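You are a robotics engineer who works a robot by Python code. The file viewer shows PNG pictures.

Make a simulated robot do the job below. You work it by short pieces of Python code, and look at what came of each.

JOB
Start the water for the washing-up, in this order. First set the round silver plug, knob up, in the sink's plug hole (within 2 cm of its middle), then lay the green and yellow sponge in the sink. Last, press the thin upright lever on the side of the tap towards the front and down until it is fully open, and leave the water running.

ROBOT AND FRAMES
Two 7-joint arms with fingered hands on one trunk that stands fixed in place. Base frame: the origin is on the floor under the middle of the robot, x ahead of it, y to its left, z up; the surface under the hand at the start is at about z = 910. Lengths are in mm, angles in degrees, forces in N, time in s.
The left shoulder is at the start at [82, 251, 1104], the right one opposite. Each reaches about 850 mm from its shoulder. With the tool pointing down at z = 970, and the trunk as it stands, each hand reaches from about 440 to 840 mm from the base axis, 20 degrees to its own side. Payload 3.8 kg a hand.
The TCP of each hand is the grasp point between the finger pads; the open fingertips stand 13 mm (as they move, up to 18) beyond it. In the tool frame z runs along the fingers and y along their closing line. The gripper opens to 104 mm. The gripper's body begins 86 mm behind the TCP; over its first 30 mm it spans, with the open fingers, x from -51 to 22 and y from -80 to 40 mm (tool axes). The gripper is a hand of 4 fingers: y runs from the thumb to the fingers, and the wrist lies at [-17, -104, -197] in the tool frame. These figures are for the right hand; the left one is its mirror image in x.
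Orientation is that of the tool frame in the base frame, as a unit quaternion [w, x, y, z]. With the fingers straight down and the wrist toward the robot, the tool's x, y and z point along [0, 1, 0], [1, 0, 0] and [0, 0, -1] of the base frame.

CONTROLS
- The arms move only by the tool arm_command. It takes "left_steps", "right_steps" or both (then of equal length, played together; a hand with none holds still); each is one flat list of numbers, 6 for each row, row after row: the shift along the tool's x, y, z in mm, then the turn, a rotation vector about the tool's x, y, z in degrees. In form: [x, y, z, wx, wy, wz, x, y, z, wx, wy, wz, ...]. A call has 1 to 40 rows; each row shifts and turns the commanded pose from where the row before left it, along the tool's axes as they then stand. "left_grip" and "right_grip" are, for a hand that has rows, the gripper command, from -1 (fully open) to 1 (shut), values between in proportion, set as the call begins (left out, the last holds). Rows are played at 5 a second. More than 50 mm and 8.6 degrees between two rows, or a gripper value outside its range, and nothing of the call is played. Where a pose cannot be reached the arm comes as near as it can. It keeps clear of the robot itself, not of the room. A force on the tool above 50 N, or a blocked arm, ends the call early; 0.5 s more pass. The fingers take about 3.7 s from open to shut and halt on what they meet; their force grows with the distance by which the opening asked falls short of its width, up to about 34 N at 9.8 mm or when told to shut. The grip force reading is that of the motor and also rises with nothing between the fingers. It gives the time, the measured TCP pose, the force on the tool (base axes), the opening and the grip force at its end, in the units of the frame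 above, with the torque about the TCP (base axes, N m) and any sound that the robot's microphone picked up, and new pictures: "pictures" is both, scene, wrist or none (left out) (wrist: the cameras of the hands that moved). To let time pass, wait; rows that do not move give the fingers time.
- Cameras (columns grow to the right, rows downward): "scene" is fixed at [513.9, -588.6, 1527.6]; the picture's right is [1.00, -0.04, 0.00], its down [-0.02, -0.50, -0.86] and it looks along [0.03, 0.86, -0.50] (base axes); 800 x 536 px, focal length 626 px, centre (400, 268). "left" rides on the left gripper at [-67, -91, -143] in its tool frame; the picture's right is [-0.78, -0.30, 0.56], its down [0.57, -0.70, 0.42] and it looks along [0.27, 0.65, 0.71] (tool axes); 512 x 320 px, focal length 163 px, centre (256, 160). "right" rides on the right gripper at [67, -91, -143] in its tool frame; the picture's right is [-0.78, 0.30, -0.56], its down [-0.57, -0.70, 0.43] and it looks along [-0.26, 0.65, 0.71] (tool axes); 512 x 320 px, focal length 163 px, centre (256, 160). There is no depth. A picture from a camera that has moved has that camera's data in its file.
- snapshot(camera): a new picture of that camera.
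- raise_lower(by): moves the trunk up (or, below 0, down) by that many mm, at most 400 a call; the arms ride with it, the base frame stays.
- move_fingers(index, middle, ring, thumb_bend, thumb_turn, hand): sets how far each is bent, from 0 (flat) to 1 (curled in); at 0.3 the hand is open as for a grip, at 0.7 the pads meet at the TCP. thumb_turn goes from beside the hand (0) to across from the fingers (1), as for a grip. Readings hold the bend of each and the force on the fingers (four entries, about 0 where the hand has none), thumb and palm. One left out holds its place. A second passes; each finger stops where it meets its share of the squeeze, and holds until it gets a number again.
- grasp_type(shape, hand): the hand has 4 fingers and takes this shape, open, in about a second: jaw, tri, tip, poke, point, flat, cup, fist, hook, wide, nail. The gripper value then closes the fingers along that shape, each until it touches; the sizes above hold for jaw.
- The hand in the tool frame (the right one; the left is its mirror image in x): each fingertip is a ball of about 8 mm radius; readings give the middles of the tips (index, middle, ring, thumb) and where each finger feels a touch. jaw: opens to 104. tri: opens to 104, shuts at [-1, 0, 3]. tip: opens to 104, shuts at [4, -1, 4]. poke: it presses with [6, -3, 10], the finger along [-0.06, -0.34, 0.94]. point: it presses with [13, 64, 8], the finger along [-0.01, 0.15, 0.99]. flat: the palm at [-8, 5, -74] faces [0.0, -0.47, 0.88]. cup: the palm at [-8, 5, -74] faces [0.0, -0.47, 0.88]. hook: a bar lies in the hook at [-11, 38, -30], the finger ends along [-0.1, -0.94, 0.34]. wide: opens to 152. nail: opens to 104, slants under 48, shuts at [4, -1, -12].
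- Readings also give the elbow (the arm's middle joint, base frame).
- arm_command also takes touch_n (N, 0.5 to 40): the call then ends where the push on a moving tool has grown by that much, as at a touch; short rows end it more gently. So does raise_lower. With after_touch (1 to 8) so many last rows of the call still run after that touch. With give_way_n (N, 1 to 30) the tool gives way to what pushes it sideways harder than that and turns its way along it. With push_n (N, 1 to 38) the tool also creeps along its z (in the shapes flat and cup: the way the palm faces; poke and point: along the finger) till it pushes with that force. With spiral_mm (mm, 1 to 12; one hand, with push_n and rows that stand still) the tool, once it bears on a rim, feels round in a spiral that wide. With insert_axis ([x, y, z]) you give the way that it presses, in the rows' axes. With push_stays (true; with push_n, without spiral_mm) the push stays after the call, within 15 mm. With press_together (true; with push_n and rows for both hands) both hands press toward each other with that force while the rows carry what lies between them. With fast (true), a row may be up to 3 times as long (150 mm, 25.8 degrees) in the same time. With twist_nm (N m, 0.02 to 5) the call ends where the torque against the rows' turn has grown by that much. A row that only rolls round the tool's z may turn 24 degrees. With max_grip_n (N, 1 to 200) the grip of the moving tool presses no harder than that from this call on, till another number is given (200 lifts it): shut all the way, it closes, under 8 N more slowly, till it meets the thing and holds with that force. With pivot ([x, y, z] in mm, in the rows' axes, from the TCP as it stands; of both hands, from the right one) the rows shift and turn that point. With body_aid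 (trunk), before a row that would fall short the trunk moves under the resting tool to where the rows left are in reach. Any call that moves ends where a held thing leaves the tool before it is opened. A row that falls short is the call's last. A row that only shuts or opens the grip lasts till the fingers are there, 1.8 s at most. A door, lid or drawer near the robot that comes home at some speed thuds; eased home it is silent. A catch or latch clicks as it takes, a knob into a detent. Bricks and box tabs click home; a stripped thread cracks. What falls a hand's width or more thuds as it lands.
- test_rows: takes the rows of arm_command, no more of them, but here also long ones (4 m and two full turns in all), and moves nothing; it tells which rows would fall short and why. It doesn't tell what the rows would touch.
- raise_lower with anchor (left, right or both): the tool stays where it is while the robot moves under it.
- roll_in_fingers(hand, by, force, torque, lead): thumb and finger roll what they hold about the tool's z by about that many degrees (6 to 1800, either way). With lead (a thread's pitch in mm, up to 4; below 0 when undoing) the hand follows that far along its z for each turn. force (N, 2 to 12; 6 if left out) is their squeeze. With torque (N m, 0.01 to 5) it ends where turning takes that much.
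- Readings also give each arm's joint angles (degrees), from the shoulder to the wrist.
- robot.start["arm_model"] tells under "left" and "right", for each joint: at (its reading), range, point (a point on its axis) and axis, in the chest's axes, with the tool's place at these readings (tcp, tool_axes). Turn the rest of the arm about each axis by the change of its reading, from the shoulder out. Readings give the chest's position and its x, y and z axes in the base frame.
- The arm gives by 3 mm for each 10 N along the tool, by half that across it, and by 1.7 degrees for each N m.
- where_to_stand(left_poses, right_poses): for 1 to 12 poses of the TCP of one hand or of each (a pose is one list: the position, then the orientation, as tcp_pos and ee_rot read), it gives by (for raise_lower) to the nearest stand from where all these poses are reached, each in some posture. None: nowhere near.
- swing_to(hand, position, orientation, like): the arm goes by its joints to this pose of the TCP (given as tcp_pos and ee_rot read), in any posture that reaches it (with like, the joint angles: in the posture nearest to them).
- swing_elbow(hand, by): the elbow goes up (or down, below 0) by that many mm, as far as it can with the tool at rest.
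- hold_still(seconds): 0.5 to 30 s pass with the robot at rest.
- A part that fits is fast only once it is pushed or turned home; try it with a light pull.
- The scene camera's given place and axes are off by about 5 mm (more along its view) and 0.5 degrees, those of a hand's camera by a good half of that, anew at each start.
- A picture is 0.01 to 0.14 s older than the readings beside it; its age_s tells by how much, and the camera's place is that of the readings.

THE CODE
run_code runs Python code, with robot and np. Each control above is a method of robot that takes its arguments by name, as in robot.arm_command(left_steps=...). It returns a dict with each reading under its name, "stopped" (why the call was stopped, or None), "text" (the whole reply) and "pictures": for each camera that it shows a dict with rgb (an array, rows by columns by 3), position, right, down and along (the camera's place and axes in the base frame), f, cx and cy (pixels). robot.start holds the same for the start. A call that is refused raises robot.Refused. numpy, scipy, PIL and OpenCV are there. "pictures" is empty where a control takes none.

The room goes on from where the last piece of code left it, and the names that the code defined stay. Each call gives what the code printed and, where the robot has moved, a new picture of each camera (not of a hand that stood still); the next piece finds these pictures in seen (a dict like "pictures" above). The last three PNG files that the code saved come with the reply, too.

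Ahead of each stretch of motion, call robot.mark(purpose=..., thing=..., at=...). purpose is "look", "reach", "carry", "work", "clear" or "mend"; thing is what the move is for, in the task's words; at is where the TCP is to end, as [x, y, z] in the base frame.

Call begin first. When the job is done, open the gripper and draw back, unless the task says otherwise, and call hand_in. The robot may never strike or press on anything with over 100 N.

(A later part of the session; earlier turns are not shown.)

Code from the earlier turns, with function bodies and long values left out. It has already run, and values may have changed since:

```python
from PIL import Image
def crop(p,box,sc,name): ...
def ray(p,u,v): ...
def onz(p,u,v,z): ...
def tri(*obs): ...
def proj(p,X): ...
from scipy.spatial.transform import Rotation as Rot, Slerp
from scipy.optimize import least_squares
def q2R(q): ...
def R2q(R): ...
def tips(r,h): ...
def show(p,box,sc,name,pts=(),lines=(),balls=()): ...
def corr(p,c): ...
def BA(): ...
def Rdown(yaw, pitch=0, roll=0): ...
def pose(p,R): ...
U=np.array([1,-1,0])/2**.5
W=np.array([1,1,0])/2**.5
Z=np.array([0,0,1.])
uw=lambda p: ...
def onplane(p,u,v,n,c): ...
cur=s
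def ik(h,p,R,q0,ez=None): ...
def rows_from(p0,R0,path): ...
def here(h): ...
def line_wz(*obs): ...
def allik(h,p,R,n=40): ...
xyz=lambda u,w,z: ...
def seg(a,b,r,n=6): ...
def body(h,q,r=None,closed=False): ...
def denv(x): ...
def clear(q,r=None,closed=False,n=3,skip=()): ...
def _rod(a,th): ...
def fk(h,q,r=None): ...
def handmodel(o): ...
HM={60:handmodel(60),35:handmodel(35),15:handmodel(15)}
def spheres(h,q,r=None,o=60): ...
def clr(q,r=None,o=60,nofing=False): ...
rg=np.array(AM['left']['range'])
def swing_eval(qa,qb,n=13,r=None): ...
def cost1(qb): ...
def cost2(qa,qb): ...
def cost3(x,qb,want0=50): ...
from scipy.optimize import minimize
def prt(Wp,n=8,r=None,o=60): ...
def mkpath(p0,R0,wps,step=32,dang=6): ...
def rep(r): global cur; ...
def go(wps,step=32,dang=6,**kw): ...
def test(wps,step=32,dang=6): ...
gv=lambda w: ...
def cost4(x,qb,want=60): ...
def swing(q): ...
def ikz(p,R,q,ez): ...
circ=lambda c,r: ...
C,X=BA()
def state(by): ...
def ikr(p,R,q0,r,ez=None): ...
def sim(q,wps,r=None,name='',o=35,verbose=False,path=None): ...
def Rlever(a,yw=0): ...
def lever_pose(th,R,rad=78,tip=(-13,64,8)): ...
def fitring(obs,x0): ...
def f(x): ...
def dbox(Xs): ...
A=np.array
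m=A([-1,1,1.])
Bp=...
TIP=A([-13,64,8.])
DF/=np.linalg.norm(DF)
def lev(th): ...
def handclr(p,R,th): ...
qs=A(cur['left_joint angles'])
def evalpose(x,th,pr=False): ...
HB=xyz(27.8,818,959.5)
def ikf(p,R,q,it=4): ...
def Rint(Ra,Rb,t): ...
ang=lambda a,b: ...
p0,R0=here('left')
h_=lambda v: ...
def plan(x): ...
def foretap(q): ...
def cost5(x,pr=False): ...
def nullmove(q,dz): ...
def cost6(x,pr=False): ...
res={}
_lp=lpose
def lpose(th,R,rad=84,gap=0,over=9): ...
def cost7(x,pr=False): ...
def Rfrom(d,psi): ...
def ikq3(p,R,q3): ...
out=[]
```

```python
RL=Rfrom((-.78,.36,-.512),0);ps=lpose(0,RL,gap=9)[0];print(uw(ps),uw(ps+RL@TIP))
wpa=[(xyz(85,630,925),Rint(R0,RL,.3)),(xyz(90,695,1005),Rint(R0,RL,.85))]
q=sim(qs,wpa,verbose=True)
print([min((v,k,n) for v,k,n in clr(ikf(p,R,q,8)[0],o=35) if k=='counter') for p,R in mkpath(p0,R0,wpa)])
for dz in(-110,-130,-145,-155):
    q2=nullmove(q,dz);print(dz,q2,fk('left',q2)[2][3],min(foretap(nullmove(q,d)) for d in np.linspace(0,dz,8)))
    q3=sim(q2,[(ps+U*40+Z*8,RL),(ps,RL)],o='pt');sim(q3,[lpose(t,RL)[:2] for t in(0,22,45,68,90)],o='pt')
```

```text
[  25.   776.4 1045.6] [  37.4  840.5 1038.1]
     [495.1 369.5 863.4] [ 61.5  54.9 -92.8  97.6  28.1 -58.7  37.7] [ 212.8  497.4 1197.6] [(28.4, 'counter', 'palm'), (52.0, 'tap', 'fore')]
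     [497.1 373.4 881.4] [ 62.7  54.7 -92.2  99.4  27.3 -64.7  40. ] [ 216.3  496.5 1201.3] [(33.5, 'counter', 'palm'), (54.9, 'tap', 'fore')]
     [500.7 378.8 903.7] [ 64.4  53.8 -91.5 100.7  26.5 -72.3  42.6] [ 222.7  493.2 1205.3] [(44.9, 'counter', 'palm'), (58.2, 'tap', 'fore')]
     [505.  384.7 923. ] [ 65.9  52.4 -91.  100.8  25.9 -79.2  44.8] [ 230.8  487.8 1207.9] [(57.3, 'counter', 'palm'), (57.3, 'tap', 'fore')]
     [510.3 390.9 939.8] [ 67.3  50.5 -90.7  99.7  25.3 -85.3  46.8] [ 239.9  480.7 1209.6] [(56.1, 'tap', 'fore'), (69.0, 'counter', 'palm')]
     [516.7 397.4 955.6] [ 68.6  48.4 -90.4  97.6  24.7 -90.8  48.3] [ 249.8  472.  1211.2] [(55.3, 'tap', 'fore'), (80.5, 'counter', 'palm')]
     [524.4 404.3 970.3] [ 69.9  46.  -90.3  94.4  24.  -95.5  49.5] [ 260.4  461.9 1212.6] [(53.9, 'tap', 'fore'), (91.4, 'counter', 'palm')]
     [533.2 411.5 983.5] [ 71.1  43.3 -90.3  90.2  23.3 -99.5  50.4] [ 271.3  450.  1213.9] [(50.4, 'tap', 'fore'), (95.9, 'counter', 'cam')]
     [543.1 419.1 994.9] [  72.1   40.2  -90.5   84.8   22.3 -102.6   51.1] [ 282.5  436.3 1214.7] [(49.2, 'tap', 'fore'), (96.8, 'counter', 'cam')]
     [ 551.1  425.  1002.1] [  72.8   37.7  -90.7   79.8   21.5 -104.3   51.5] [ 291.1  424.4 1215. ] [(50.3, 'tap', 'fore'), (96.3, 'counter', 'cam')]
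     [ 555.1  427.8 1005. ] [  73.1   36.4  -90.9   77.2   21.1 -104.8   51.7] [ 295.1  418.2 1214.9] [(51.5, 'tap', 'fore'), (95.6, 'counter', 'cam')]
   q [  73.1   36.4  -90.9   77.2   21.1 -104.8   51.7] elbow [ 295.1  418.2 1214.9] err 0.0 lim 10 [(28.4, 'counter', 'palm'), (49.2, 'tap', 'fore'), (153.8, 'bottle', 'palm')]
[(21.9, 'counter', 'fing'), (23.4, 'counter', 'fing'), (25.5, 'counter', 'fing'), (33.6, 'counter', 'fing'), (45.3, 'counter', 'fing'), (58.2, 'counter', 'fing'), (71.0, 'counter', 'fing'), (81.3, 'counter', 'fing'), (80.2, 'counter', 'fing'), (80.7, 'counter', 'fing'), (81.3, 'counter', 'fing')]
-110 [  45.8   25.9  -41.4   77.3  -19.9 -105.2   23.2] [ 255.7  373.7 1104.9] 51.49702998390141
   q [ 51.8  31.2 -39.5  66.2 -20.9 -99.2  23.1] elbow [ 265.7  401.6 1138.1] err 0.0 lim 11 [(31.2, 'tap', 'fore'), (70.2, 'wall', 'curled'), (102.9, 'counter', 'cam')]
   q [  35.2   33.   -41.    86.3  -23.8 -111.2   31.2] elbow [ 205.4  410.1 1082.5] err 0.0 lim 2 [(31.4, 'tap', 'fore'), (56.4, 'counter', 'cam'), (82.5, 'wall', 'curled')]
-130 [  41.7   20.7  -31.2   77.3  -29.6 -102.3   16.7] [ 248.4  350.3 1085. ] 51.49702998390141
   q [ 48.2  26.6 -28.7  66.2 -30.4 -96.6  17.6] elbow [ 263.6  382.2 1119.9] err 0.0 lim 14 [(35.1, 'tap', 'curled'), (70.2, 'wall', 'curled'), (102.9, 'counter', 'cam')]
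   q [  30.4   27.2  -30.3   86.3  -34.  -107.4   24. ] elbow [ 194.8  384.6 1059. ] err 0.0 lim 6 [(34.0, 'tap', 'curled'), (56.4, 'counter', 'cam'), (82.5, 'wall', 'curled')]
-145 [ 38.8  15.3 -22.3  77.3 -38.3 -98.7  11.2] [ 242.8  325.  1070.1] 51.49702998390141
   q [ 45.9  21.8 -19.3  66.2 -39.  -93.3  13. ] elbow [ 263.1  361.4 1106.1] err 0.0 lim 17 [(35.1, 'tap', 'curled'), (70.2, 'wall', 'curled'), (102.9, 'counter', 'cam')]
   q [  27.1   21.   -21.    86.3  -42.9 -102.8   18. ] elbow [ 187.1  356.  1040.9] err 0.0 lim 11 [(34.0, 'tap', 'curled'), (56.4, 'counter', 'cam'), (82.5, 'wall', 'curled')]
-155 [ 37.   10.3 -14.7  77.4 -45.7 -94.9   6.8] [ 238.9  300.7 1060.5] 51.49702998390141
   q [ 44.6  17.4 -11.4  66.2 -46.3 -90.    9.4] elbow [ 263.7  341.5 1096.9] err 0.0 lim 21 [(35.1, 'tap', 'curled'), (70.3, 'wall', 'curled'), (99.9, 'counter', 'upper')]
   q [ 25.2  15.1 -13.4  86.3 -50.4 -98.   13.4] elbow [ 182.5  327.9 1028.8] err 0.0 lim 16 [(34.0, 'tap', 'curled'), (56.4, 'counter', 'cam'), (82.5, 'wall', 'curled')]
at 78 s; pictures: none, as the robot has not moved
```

```python
def lpose(th,R,rad=85,gap=0,over=12): return _lp(th,R,rad,gap,over)
ps=lpose(0,RL)[0]+W*10
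robot.mark(purpose='reach',thing='thin upright lever on the side of the tap',at=[float(a) for a in ps])
r=go(wpa,step=30,dang=6)
if r['stopped'] is None:
    rep(robot.grasp_type(shape='point',hand='left'))
    r=rep(robot.swing_elbow(hand='left',by=float(1058-cur['left_elbow'][2])))
    q=A(cur['left_joint angles']);wpb=[(ps+U*36+Z*6,RL),(ps,RL)]
    q=sim(q,wpb,o='pt');sim(q,[lpose(t,RL)[:2] for t in(0,22,45,68,90)],o='pt')
    test(wpb+[lpose(t,RL)[:2] for t in(0,22,45,68,90)])
```

```text
t 81.0 stopped None | tcp [ 554.4  428.3 1006. ] z [-0.343, 0.724, -0.598] yaw 27.2
  F [-0.7, -0.2, 0.3] w 42.0 grip 0.0 [0.1, 0.0, 0.0, 0.0, 0.0, 0.0] tips [[-9.5, 29.1, 4.2], [10.4, 29.3, 3.0], [31.8, 29.1, -0.7], [0.8, -29.8, 3.0]]
  q [73.6, 37.5, -91.3, 79.5, 21.5, -105.8, 52.7] elbow [292.8, 424.0, 1215.0] chest [17.8, 2.4, 1305.9] [(49.0, 'tap', 'fore'), (80.6, 'counter', 'fing'), (122.1, 'wall', 'fing')]
  > left joints allow a turn about the tool's z of: [110.0, -60.0]
t 82.6 stopped None | tcp [ 554.2  428.3 1005.9] z [-0.342, 0.724, -0.598] yaw 27.1
  F [-0.3, 0.4, -0.3] w 0.0 grip 0.1 [0.1, 0.0, 0.1, 0.0, 0.0, 0.0] tips [[-12.8, 66.3, -2.4], [10.7, -8.2, -50.8], [30.5, -10.0, -57.9], [-20.9, 31.8, -26.5]]
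  q [73.5, 37.5, -91.3, 79.6, 21.5, -105.8, 52.7] elbow [291.4, 424.0, 1215.4] chest [17.7, 2.3, 1305.9] [(49.3, 'tap', 'fore'), (79.8, 'counter', 'fing'), (122.9, 'wall', 'fing')]
t 84.9 stopped None | tcp [ 552.8  427.6 1004.9] z [-0.343, 0.723, -0.599] yaw 27.2
  F [0.1, -0.8, -1.0] w 96.3 grip 0.0 [0.1, 0.0, 0.1, 0.0, 0.0, 0.1] tips [[-12.4, 62.9, 0.1], [10.4, -7.2, -56.1], [29.7, -10.4, -62.3], [-19.2, 30.0, -26.6]]
  q [37.0, 13.3, -18.5, 79.4, -41.6, -97.7, 8.8] elbow [239.1, 315.4, 1065.0] chest [17.7, 0.2, 1305.5] [(78.8, 'counter', 'fing'), (107.0, 'tap', 'fing'), (124.2, 'wall', 'fing')]
   q [ 44.7  20.6 -15.1  66.8 -42.  -91.4  10.9] elbow [ 260.9  355.8 1100.6] err 0.0 lim 18 [(28.3, 'tap', 'curled'), (68.3, 'wall', 'curled'), (101.1, 'counter', 'upper')]
   q [  25.6   18.6  -17.2   86.6  -46.3 -100.4   15.9] elbow [ 182.8  343.9 1034. ] err 0.0 lim 13 [(31.4, 'tap', 'curled'), (56.1, 'counter', 'cam'), (80.6, 'wall', 'curled')]
every row is in reach
left fingertips at the last pose, as now bent (base frame): [[538.0, 502.0, 969.0], [495.0, 432.0, 1011.0], [488.0, 433.0, 1030.0], [525.0, 462.0, 974.0]]
at 85 s; pictures: scene, left
```

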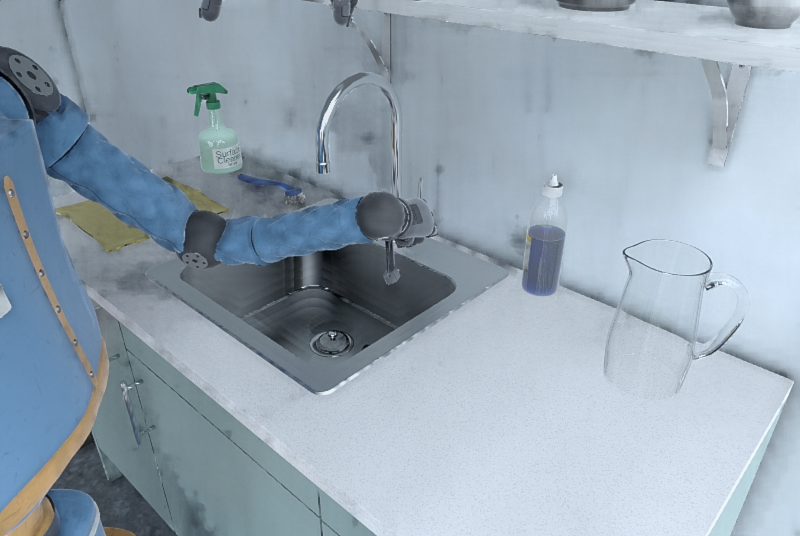

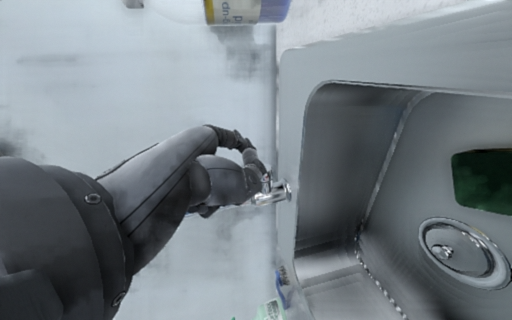

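```python
TIP=A(cur['left_fingertips'][0])
Bp['curled']=sum([seg(A((x,28,-70.)),A((x,31,-21)),10,3)+seg(A((x,31,-21.)),A((x,0,-32)),10,3) for x in(11,35)],[])+seg(A((-5,-38,-75.)),A((-15,-12,-38)),13,3)+seg(A((-15,-12,-38.)),A((-19.2,30,-26.6)),9,4)
Bp['fing']=seg(A((-13,28,-75.)),A((-13,57,-38)),10,3)+seg(A((-13,57,-38.)),TIP,8,6)
HM['pt']=(A([x*m for v in Bp.values() for x,_ in v]),A([x for v in Bp.values() for _,x in v]),[k for k,v in Bp.items() for _ in v])
for psi in(0,-10):
  Rt=Rfrom((-.78,.36,-.512),psi)
  for rad,ov in((85,10),(88,9)):
    print(psi,rad,ov,[tuple(A(handclr(*_lp(t,Rt,rad,0,ov)[:2],t)[:2]).round().tolist()) for t in range(0,100,15)])
H,hr,hn=HM['pt'];p,R=here('left');bl=[(p+R@(x*m),r_) for x,r_,n in zip(H,hr,hn) if n in('fing','curled')]
R19=corr(robot.snapshot(camera='right')['pictures']['right'],C['right'])
show(R19,(0,55,130,175),8,'a.png',balls=bl,lines=[[HB,HB+lev(0)[0]*103]])
show(corr(seen['left'],C['left']),(180,115,310,235),8,'b.png',balls=bl,lines=[[HB,HB+lev(0)[0]*103]])
```

```text
0 85 10 [(7.0, 29.0), (4.0, 39.0), (6.0, 43.0), (2.0, 51.0), (1.0, 51.0), (3.0, 51.0), (6.0, 52.0)]
0 88 9 [(8.0, 30.0), (7.0, 40.0), (8.0, 45.0), (5.0, 54.0), (4.0, 54.0), (6.0, 55.0), (10.0, 56.0)]
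-10 85 10 [(10.0, 33.0), (6.0, 40.0), (5.0, 43.0), (4.0, 51.0), (2.0, 51.0), (2.0, 51.0), (4.0, 52.0)]
-10 88 9 [(10.0, 34.0), (7.0, 41.0), (7.0, 45.0), (6.0, 54.0), (4.0, 54.0), (5.0, 55.0), (8.0, 56.0)]
at 85 s; pictures: a.png, b.png
```

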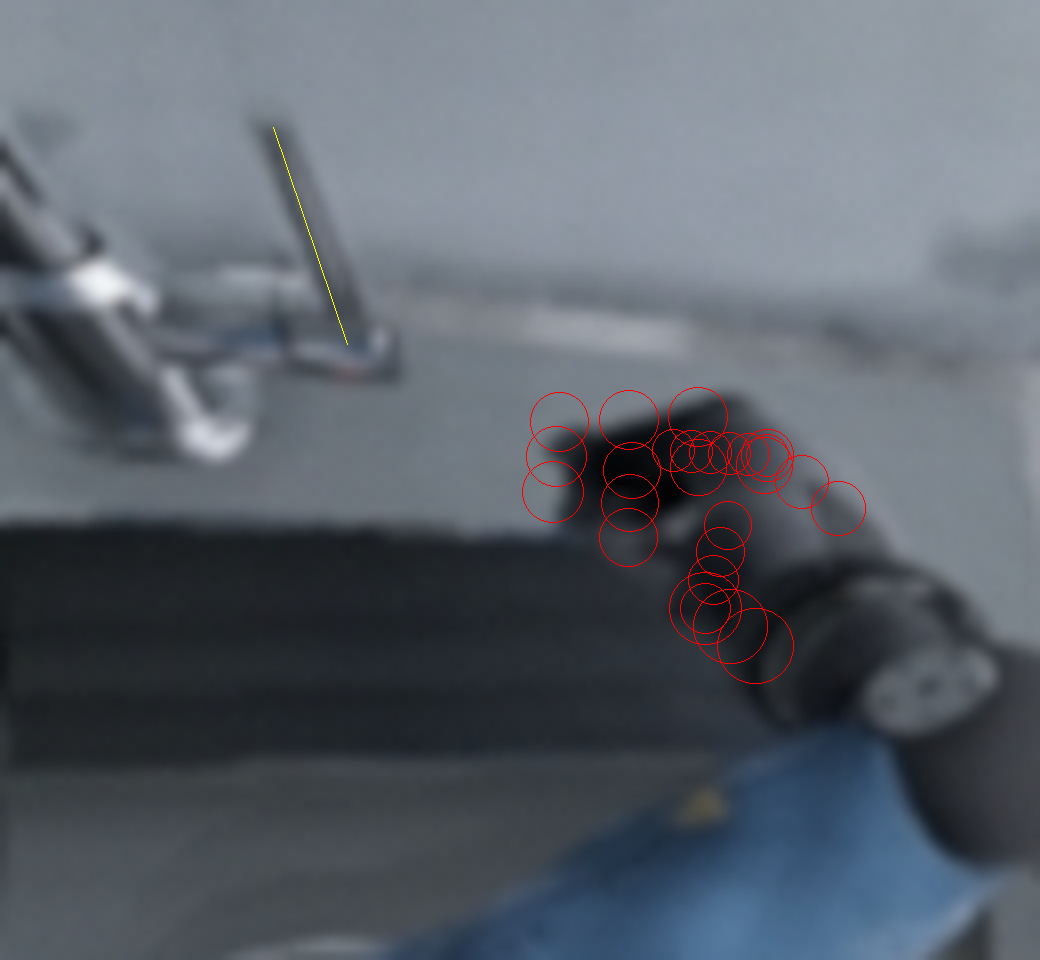

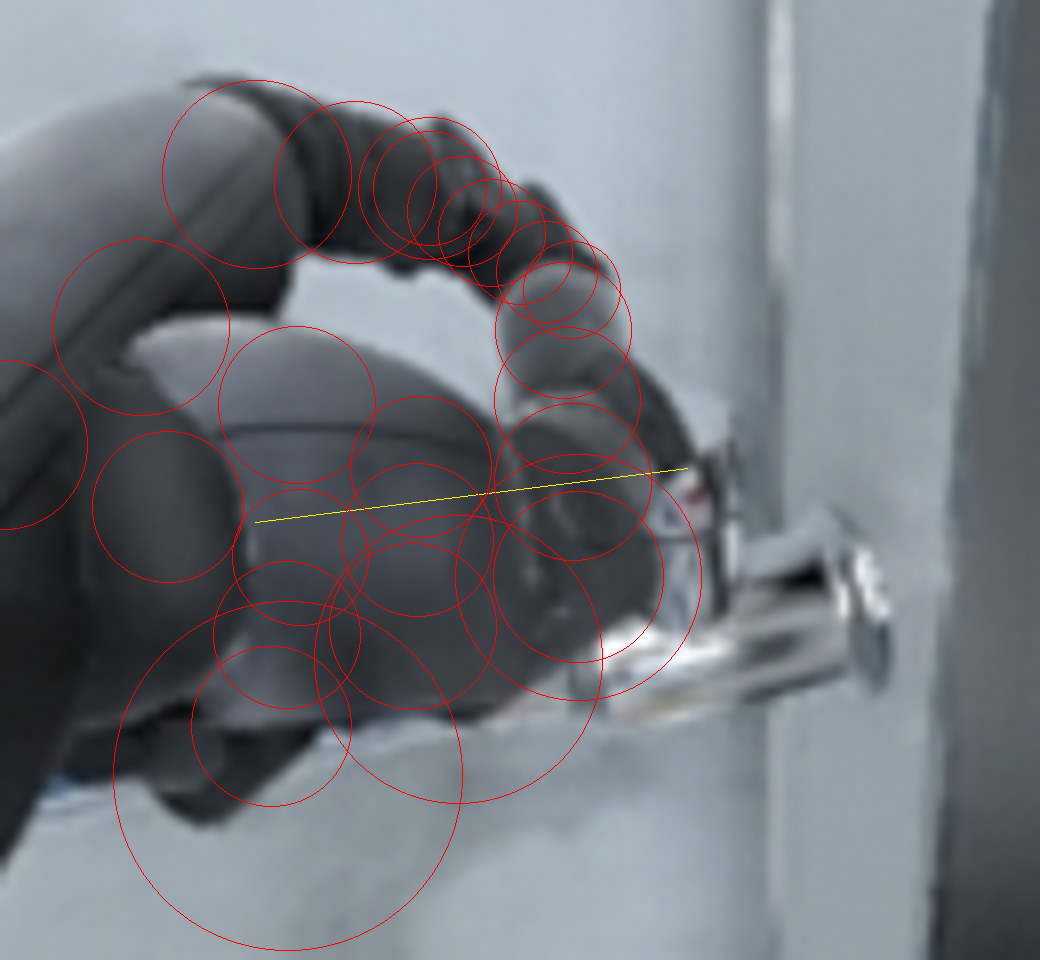

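```python
RL=Rfrom((-.78,.36,-.512),-4)
def lpose(th,R,rad=86,gap=0,over=8): return _lp(th,R,rad,gap,over)
ps=lpose(0,RL,gap=7)[0];d=RL@DF
wpb=[(ps-d*36+U*4,RL),(ps,RL)]
def levclr(p,R,th=0):
    H,hr,hn=HM['pt'];Xh=p+(H*m)@R.T;Lp=HB+lev(th)[0]*np.linspace(0,103,30)[:,None];v=np.linalg.norm(Xh[:,None]-Lp,axis=2).min(1)-hr-4.5;return round(float(v.min()),1),hn[v.argmin()]
cl=[levclr(p,R) for p,R in mkpath(*here('left'),wpb,step=17)];print(cl)
q=sim(A(cur['left_joint angles']),wpb,o='pt');sim(q,[lpose(t,RL)[:2] for t in(0,22,45,68,90)],o='pt')
if min(cl)[0]>0:
    robot.mark(purpose='reach',thing='thin upright lever on the side of the tap',at=[float(a) for a in ps])
    go(wpb,step=17)
def looklever(th):
    global Sx,Rx,Lx
    p,R=here('left');bl=[(t,8) for t in tips(cur,'left')[[0,3]]];ln=[[HB,HB+lev(th)[0]*103]]
    Sx,Rx,Lx=[corr(robot.snapshot(camera=c)['pictures'][c],C[c]) for c in('scene','right','left')]
    show(Rx,(0,55,100,155),9,'a.png',balls=bl,lines=ln);show(Lx,(180,100,360,260),6,'b.png',balls=bl,lines=ln);show(Sx,(300,140,480,280),6,'c.png',balls=bl,lines=ln)
    print('tip',uw(tips(cur,'left')[0]),'planned',uw(ps+RL@TIP))
looklever(0)
```

```text
[(89.4, 'fing'), (78.9, 'fing'), (65.5, 'fing'), (52.5, 'fing'), (40.0, 'fing'), (28.4, 'fing'), (19.3, 'fing'), (11.8, 'fing'), (5.7, 'curled'), (2.6, 'curled')]
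   q [ 44.2  19.8 -15.5  65.8 -44.4 -91.5  15.8] elbow [ 260.5  351.1 1097.7] err 0.0 lim 17 [(31.6, 'tap', 'curled'), (75.7, 'wall', 'curled'), (99.3, 'counter', 'upper')]
   q [  25.3   18.   -17.5   85.   -48.5 -100.1   20.6] elbow [ 181.7  340.6 1032.3] err 0.0 lim 13 [(31.5, 'tap', 'curled'), (46.3, 'counter', 'cam'), (84.5, 'wall', 'curled')]
t 87.7 stopped None | tcp [ 567.5  534.7 1041.4] z [-0.414, 0.724, -0.552] yaw 36.4
  F [0.4, 0.0, -0.5] w 96.3 grip 0.1 [0.0, 0.0, 0.1, 0.0, 0.0, 0.0] tips [[-12.4, 62.9, 0.1], [10.4, -7.2, -56.1], [29.7, -10.4, -62.3], [-19.2, 30.0, -26.6]]
  q [44.2, 19.7, -15.1, 66.7, -44.6, -91.6, 14.8] elbow [260.2, 353.0, 1097.1] chest [18.1, 1.7, 1305.5] [(19.3, 'tap', 'fing'), (40.9, 'wall', 'fing'), (117.2, 'counter', 'fing')]
  > left joints allow a turn about the tool's z of: [90.0, -40.0]
tip [  39.5  841.4 1042. ] planned [  37.4  838.4 1040.7]
at 88 s; pictures: scene, left, a.png, b.png, c.png
```

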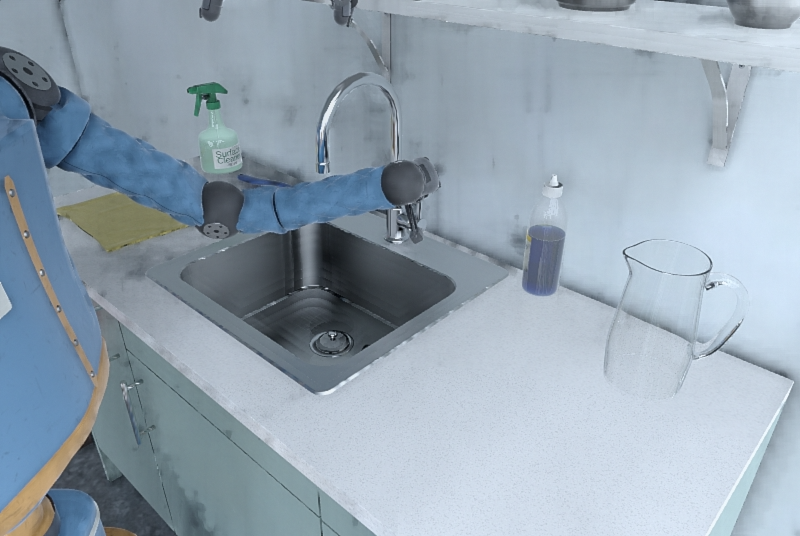

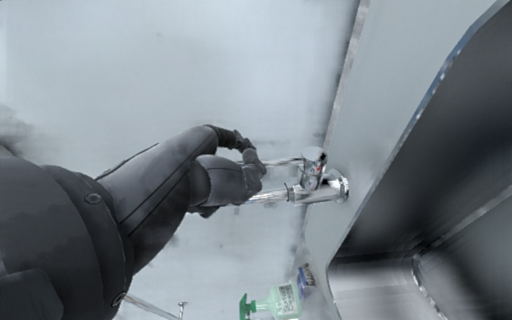

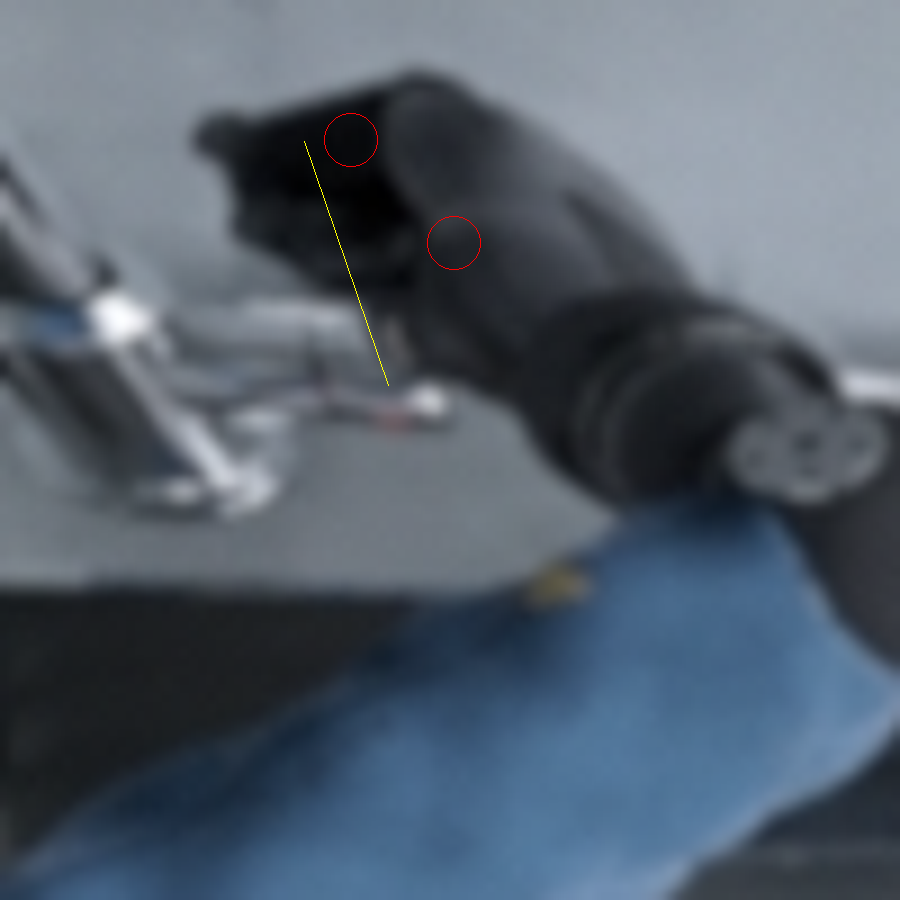

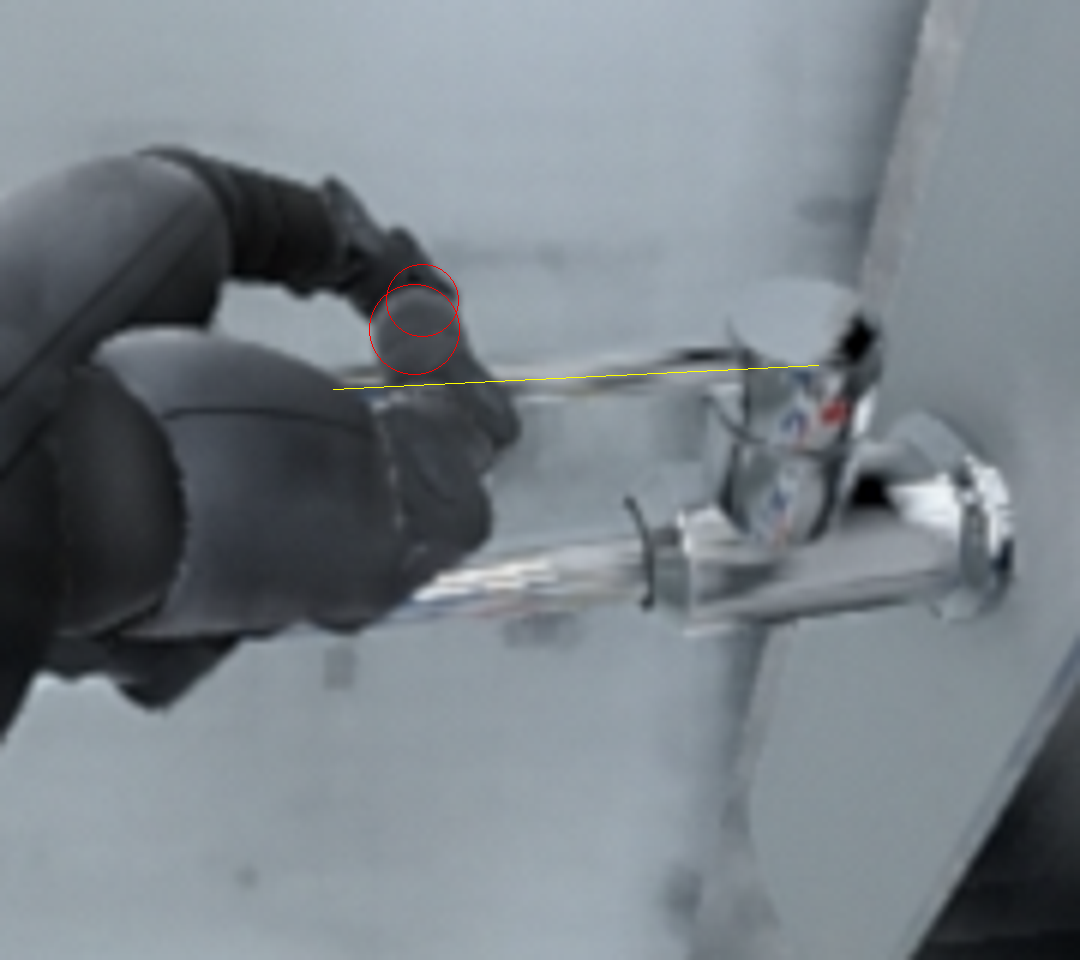

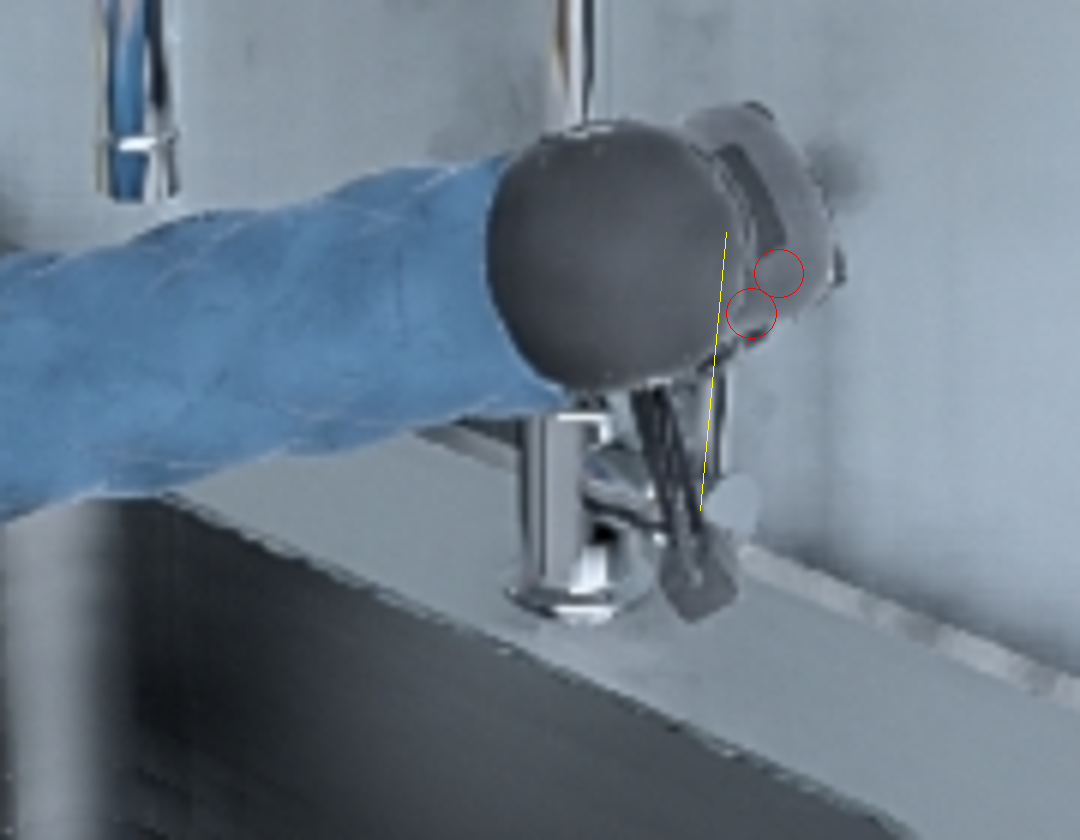

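```python
def arc(ths,**kw):
    p0,R0=here('left');return rep(robot.arm_command(left_steps=rows_from(p0,R0,[lpose(t,RL,over=9)[:2] for t in ths]),**kw))
def theta():
    p,R=here('left');c=tips(cur,'left')[0];d=R@DF
    def f(th):
        a,t=lev(th[0]);n=np.cross(d,a);n/=np.linalg.norm(n);n*=np.sign(n@t);return [(HB-c)@n-12.5]
    return least_squares(f,[40.]).x[0]
robot.mark(purpose='work',thing='thin upright lever on the side of the tap',at=[float(a) for a in lpose(85,RL)[0]])
r=arc([-3]+list(np.arange(0,31,3.0)),touch_n=8)
th=theta();print('theta',th);looklever(th)
```

```text
t 90.6 stopped stopped in row 12 (left hand): the force on the tool changed by as much as was asked; the commanded pose now lies on the row's line, as far along as the tool got | tcp [ 533.2  510.3 1038.4] z [-0.412, 0.725, -0.552] yaw 36.7
  F [1.9, 1.1, 1.0] w 96.3 grip 0.2 [2.5, 0.1, 0.1, 0.1, 0.1, 0.0] tips [[-11.8, 56.1, 1.8], [10.4, -7.2, -56.1], [29.7, -10.4, -62.3], [-19.2, 30.0, -26.6]]
  q [37.0, 19.8, -15.0, 79.2, -46.3, -97.7, 13.2] elbow [234.1, 352.7, 1073.3] chest [18.3, 1.8, 1305.5] [(16.3, 'tap', 'fing'), (82.6, 'wall', 'fing'), (100.7, 'counter', 'upper')]
  > left_touch: [[-14.2, 50.4, -3.9], -, -, -]
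  > left joints allow a turn about the tool's z of: [110.0, -60.0]
  > stopped in row 12 (left hand): the force on the tool changed by as much as was asked; the commanded pose now lies on the row's line, as far along as the tool got
theta 26.512212592464365
tip [  29.5  793.7 1038.1] planned [  37.4  838.4 1040.7]
at 92 s; pictures: scene, left, a.png, b.png, c.png
```

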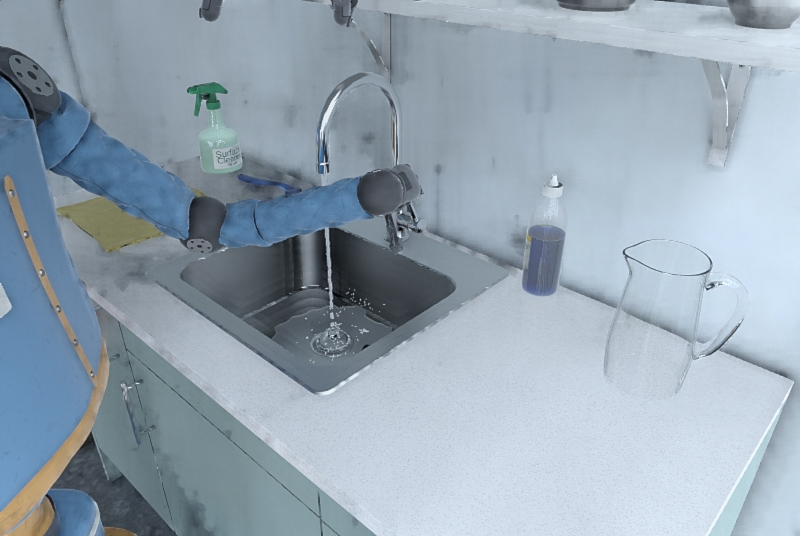

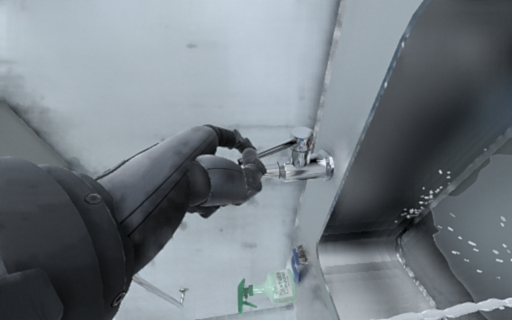

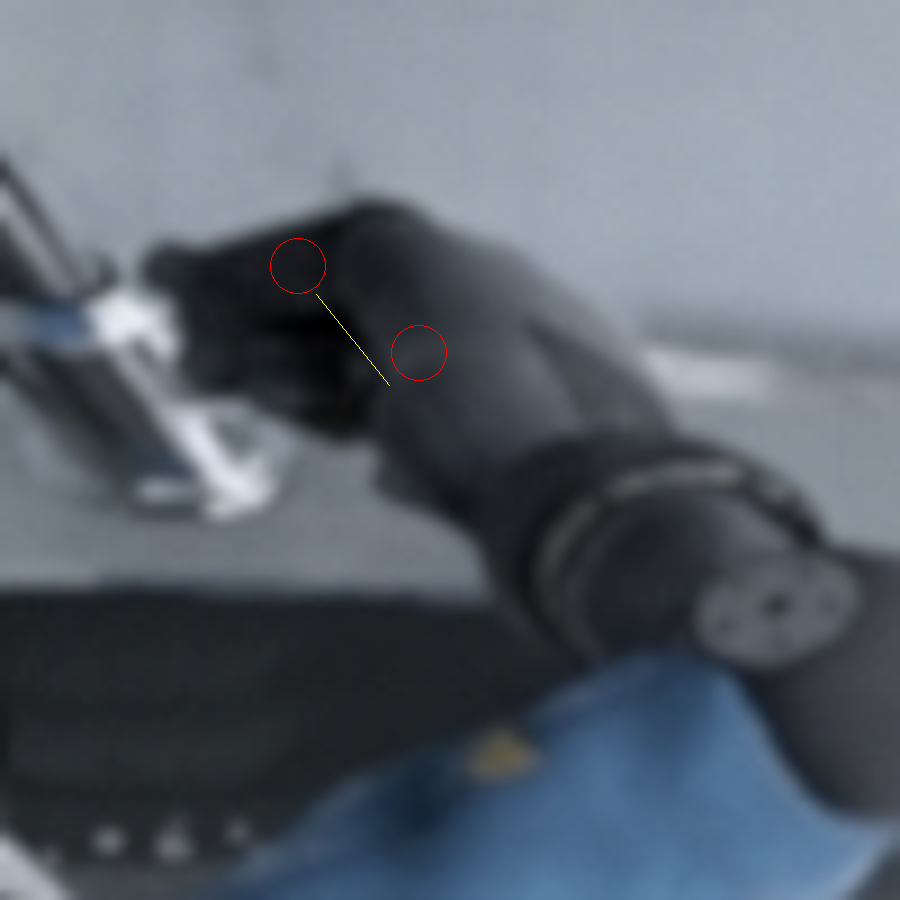

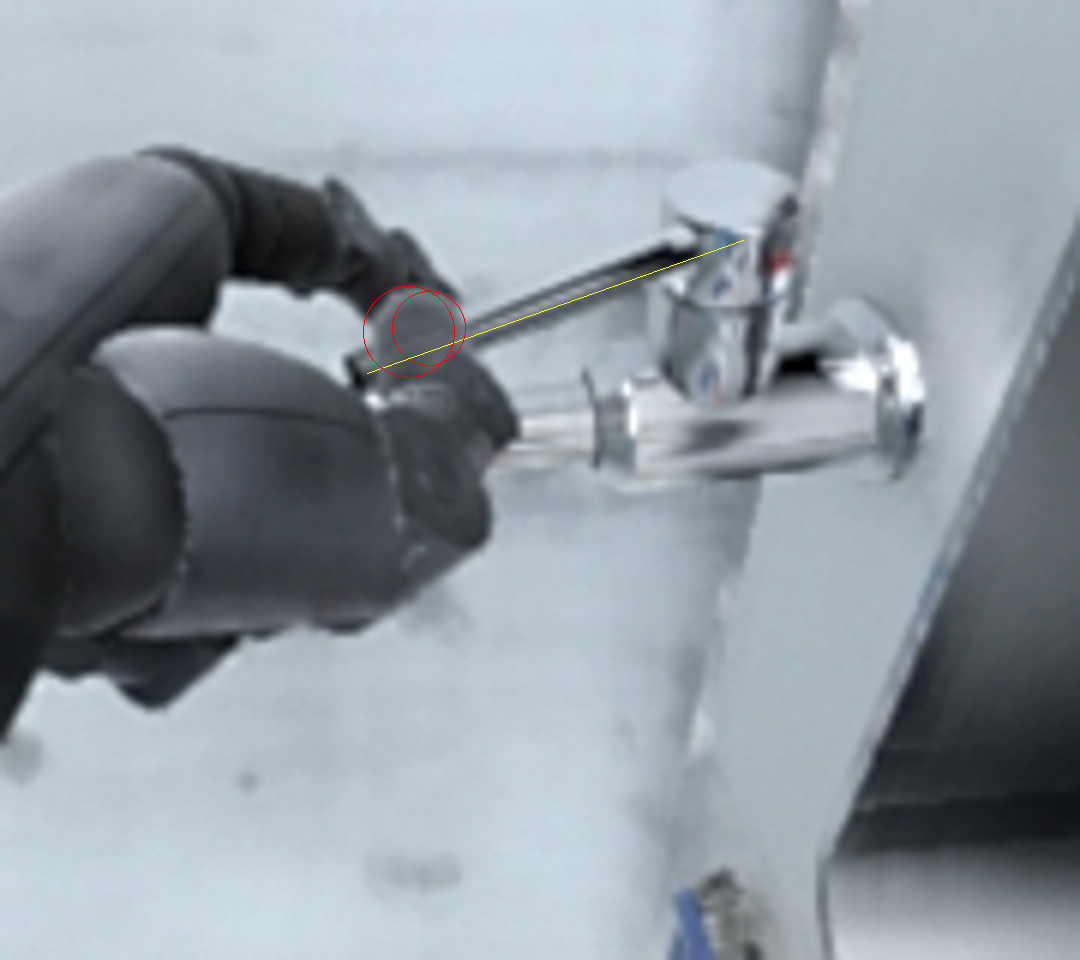

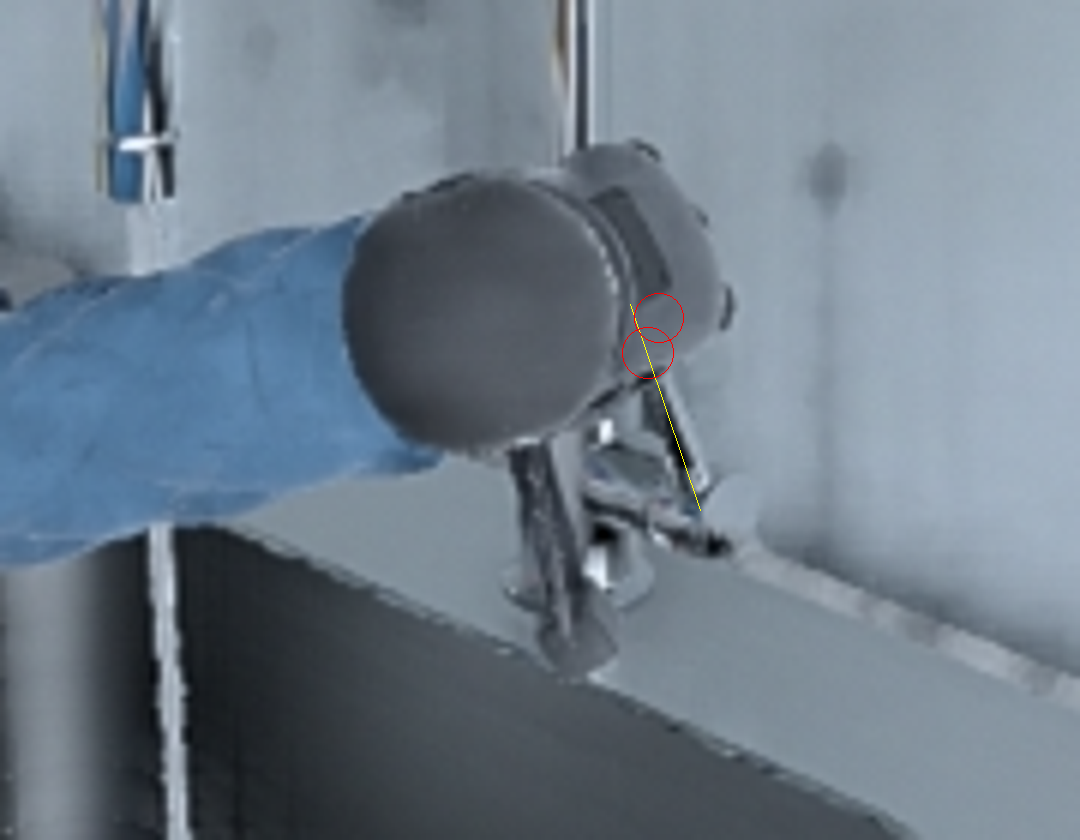

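```python
def theta():
    p,R=here('left');return least_squares(lambda t:lpose(t[0],RL,over=9)[0]-p,[40.]).x[0]
t0=theta();print('from',t0)
r=arc(list(np.arange(t0+2.5,62,2.5)),touch_n=13)
th=theta();print('theta',th,r['left_torque']);looklever(th)
```

```text
from 22.172990077000915
t 98.0 stopped stopped in row 11 (left hand): the force on the tool changed by as much as was asked; the commanded pose now lies on the row's line, as far along as the tool got | tcp [ 513.3  497.4 1029.6] z [-0.412, 0.725, -0.552] yaw 37.0
  F [8.7, 4.8, 3.0] w 0.1 grip 0.0 [10.1, 0.0, 0.0, 0.1, 0.0, 0.0] tips [[-12.7, 62.5, -0.2], [10.4, -7.2, -56.1], [29.7, -10.4, -62.3], [-19.2, 30.0, -26.6]]
  q [33.0, 19.5, -15.0, 84.8, -47.5, -100.3, 13.2] elbow [214.4, 351.4, 1056.8] chest [19.8, 1.6, 1306.5] [(32.3, 'tap', 'fing'), (87.8, 'counter', 'upper'), (105.5, 'wall', 'fing')]
  > left_touch: [[-15.2, 56.9, -9.0], -, -, -]
  > left joints allow a turn about the tool's z of: [130.0, -70.0]
  > stopped in row 11 (left hand): the force on the tool changed by as much as was asked; the commanded pose now lies on the row's line, as far along as the tool got
theta 38.74522435947432 [0.04, -0.16, 0.04]
tip [  27.3  776.4 1031.2] planned [  37.4  838.4 1040.7]
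at 100 s; pictures: scene, left, a.png, b.png, c.png
```

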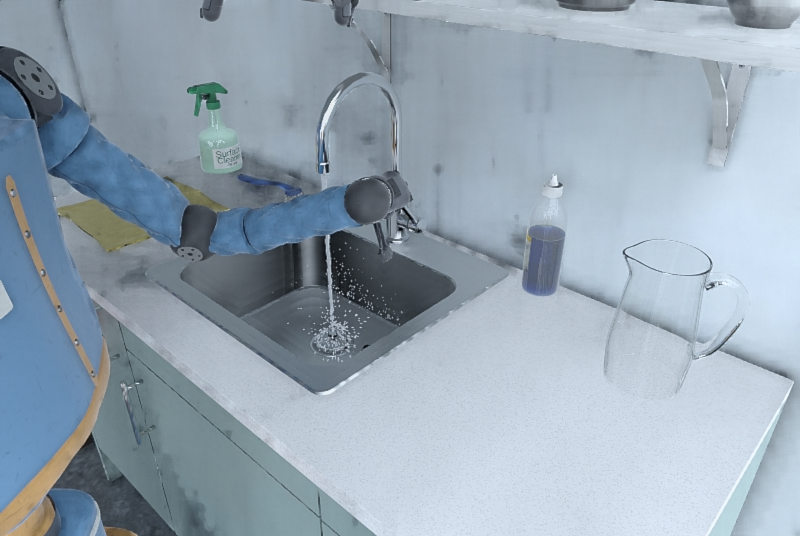

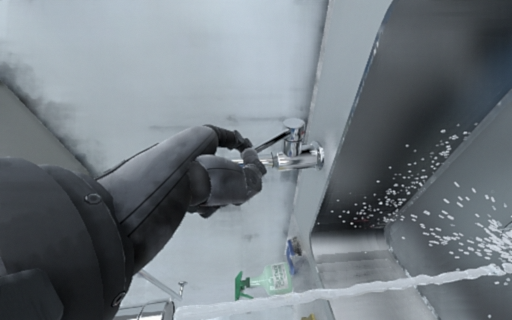

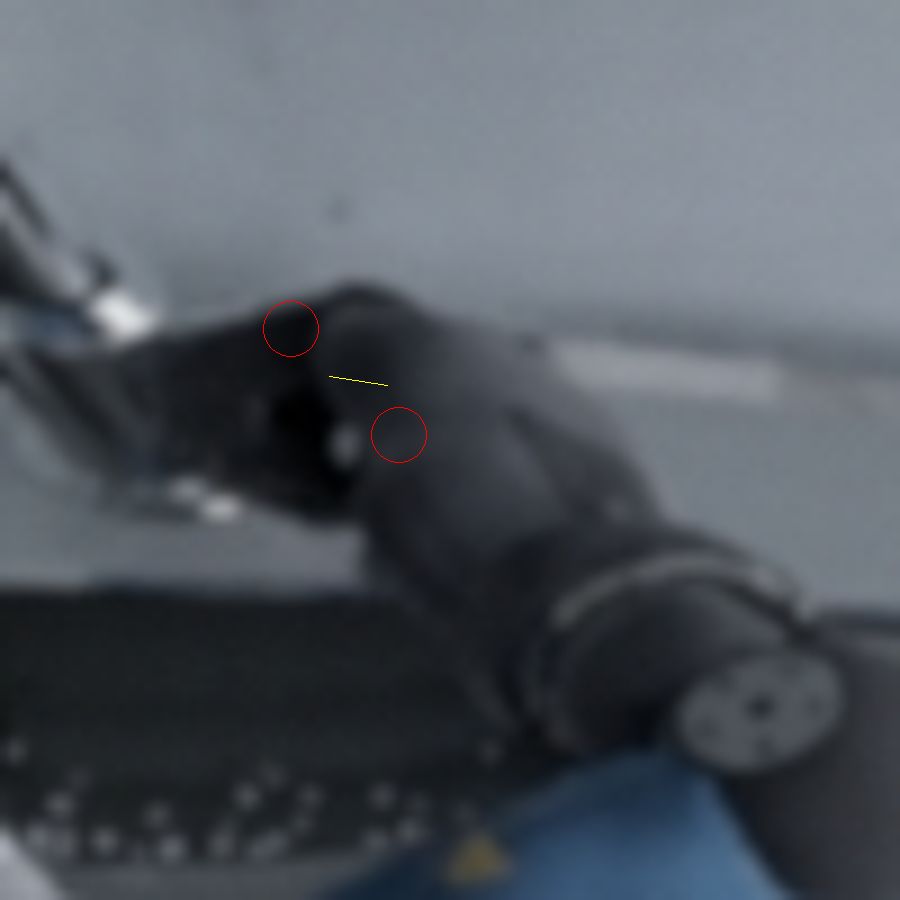

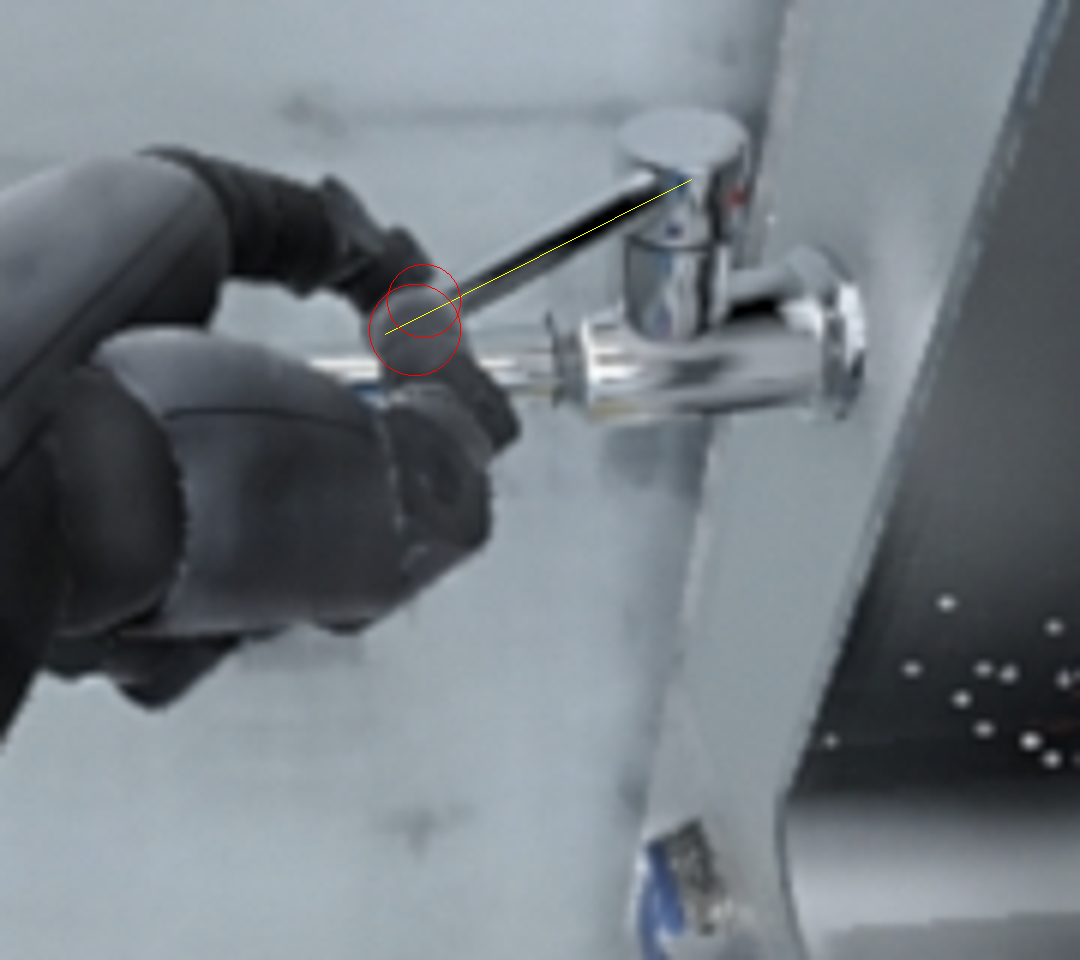

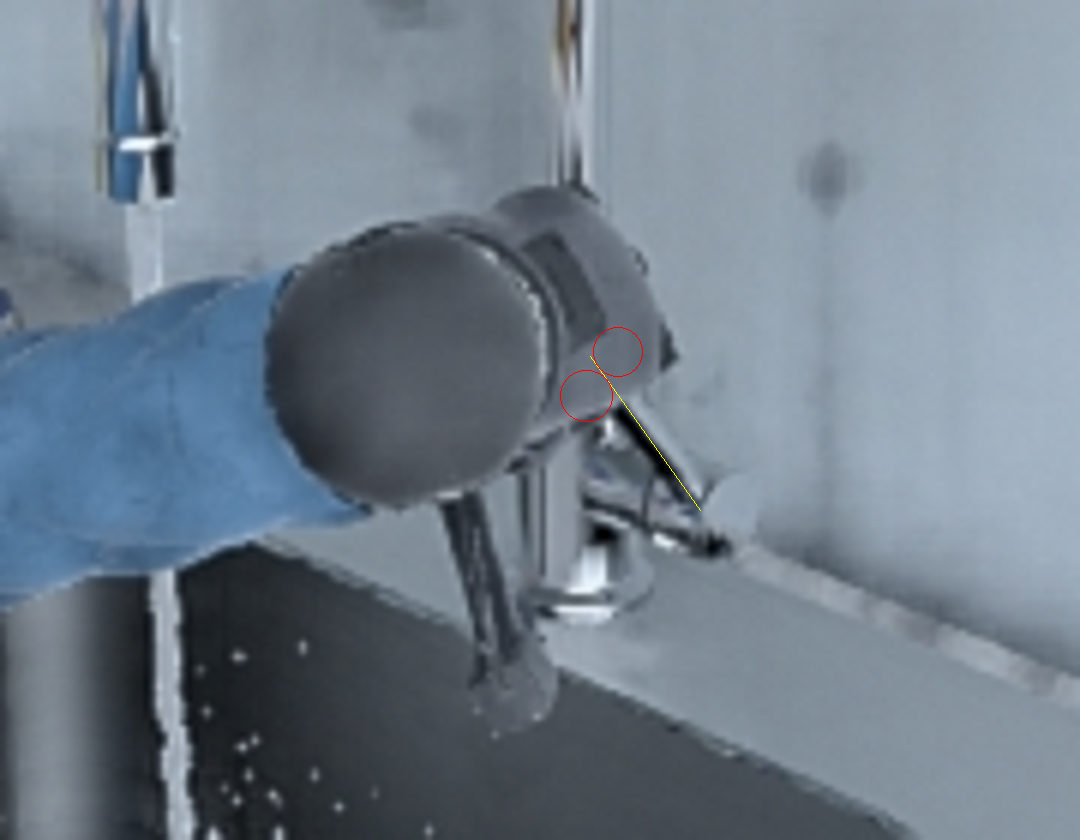

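```python
Sp,Lp_=Sx,Lx;t0=theta()
r=arc(list(np.arange(t0+1.5,t0+20,1.5)),touch_n=8)
th=theta();F=A(r['left_ft_force']);print('theta',th,'normal force',-F@lev(40)[1])
Sx,Lx=[corr(robot.snapshot(camera=c)['pictures'][c],C[c]) for c in('scene','left')]
fan=[[HB,HB+lev(t)[0]*103] for t in(30,40,50)]
def pair(ps_,box,sc,name,**kw):
    ims=[]
    for p in ps_: show(p,box,sc,'/tmp/t.png',**kw);ims.append(np.array(Image.open('/tmp/t.png')))
    Image.fromarray(np.hstack(ims)).save(name)
pair([Sp,Sx],(390,195,430,240),14,'a.png');pair([Lp_,Lx],(240,105,315,175),8,'b.png',lines=fan)
```

```text
t 104.2 stopped stopped in row 4 (left hand): the force on the tool changed by as much as was asked; the commanded pose now lies on the row's line, as far along as the tool got | tcp [ 512.7  499.  1031. ] z [-0.412, 0.721, -0.557] yaw 36.8
  F [8.9, 5.1, 4.7] w 96.3 grip 0.1 [11.5, 0.0, 0.0, 0.1, 0.0, 0.1] tips [[-12.7, 62.1, -0.1], [10.4, -7.2, -56.1], [29.7, -10.4, -62.3], [-19.2, 30.0, -26.6]]
  q [33.0, 19.5, -14.7, 85.2, -47.1, -100.3, 12.5] elbow [217.5, 349.1, 1059.1] chest [19.8, 1.8, 1306.4] [(32.0, 'tap', 'fing'), (87.7, 'counter', 'upper'), (105.6, 'wall', 'fing')]
  > left_touch: [[-16.1, 57.0, -8.6], -, -, -]
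  > left joints allow a turn about the tool's z of: [120.0, -70.0]
  > stopped in row 4 (left hand): the force on the tool changed by as much as was asked; the commanded pose now lies on the row's line, as far along as the tool got
theta 38.03612642280732 normal force 10.60455485140256
at 106 s; pictures: scene, left, a.png, t.png, b.png
```

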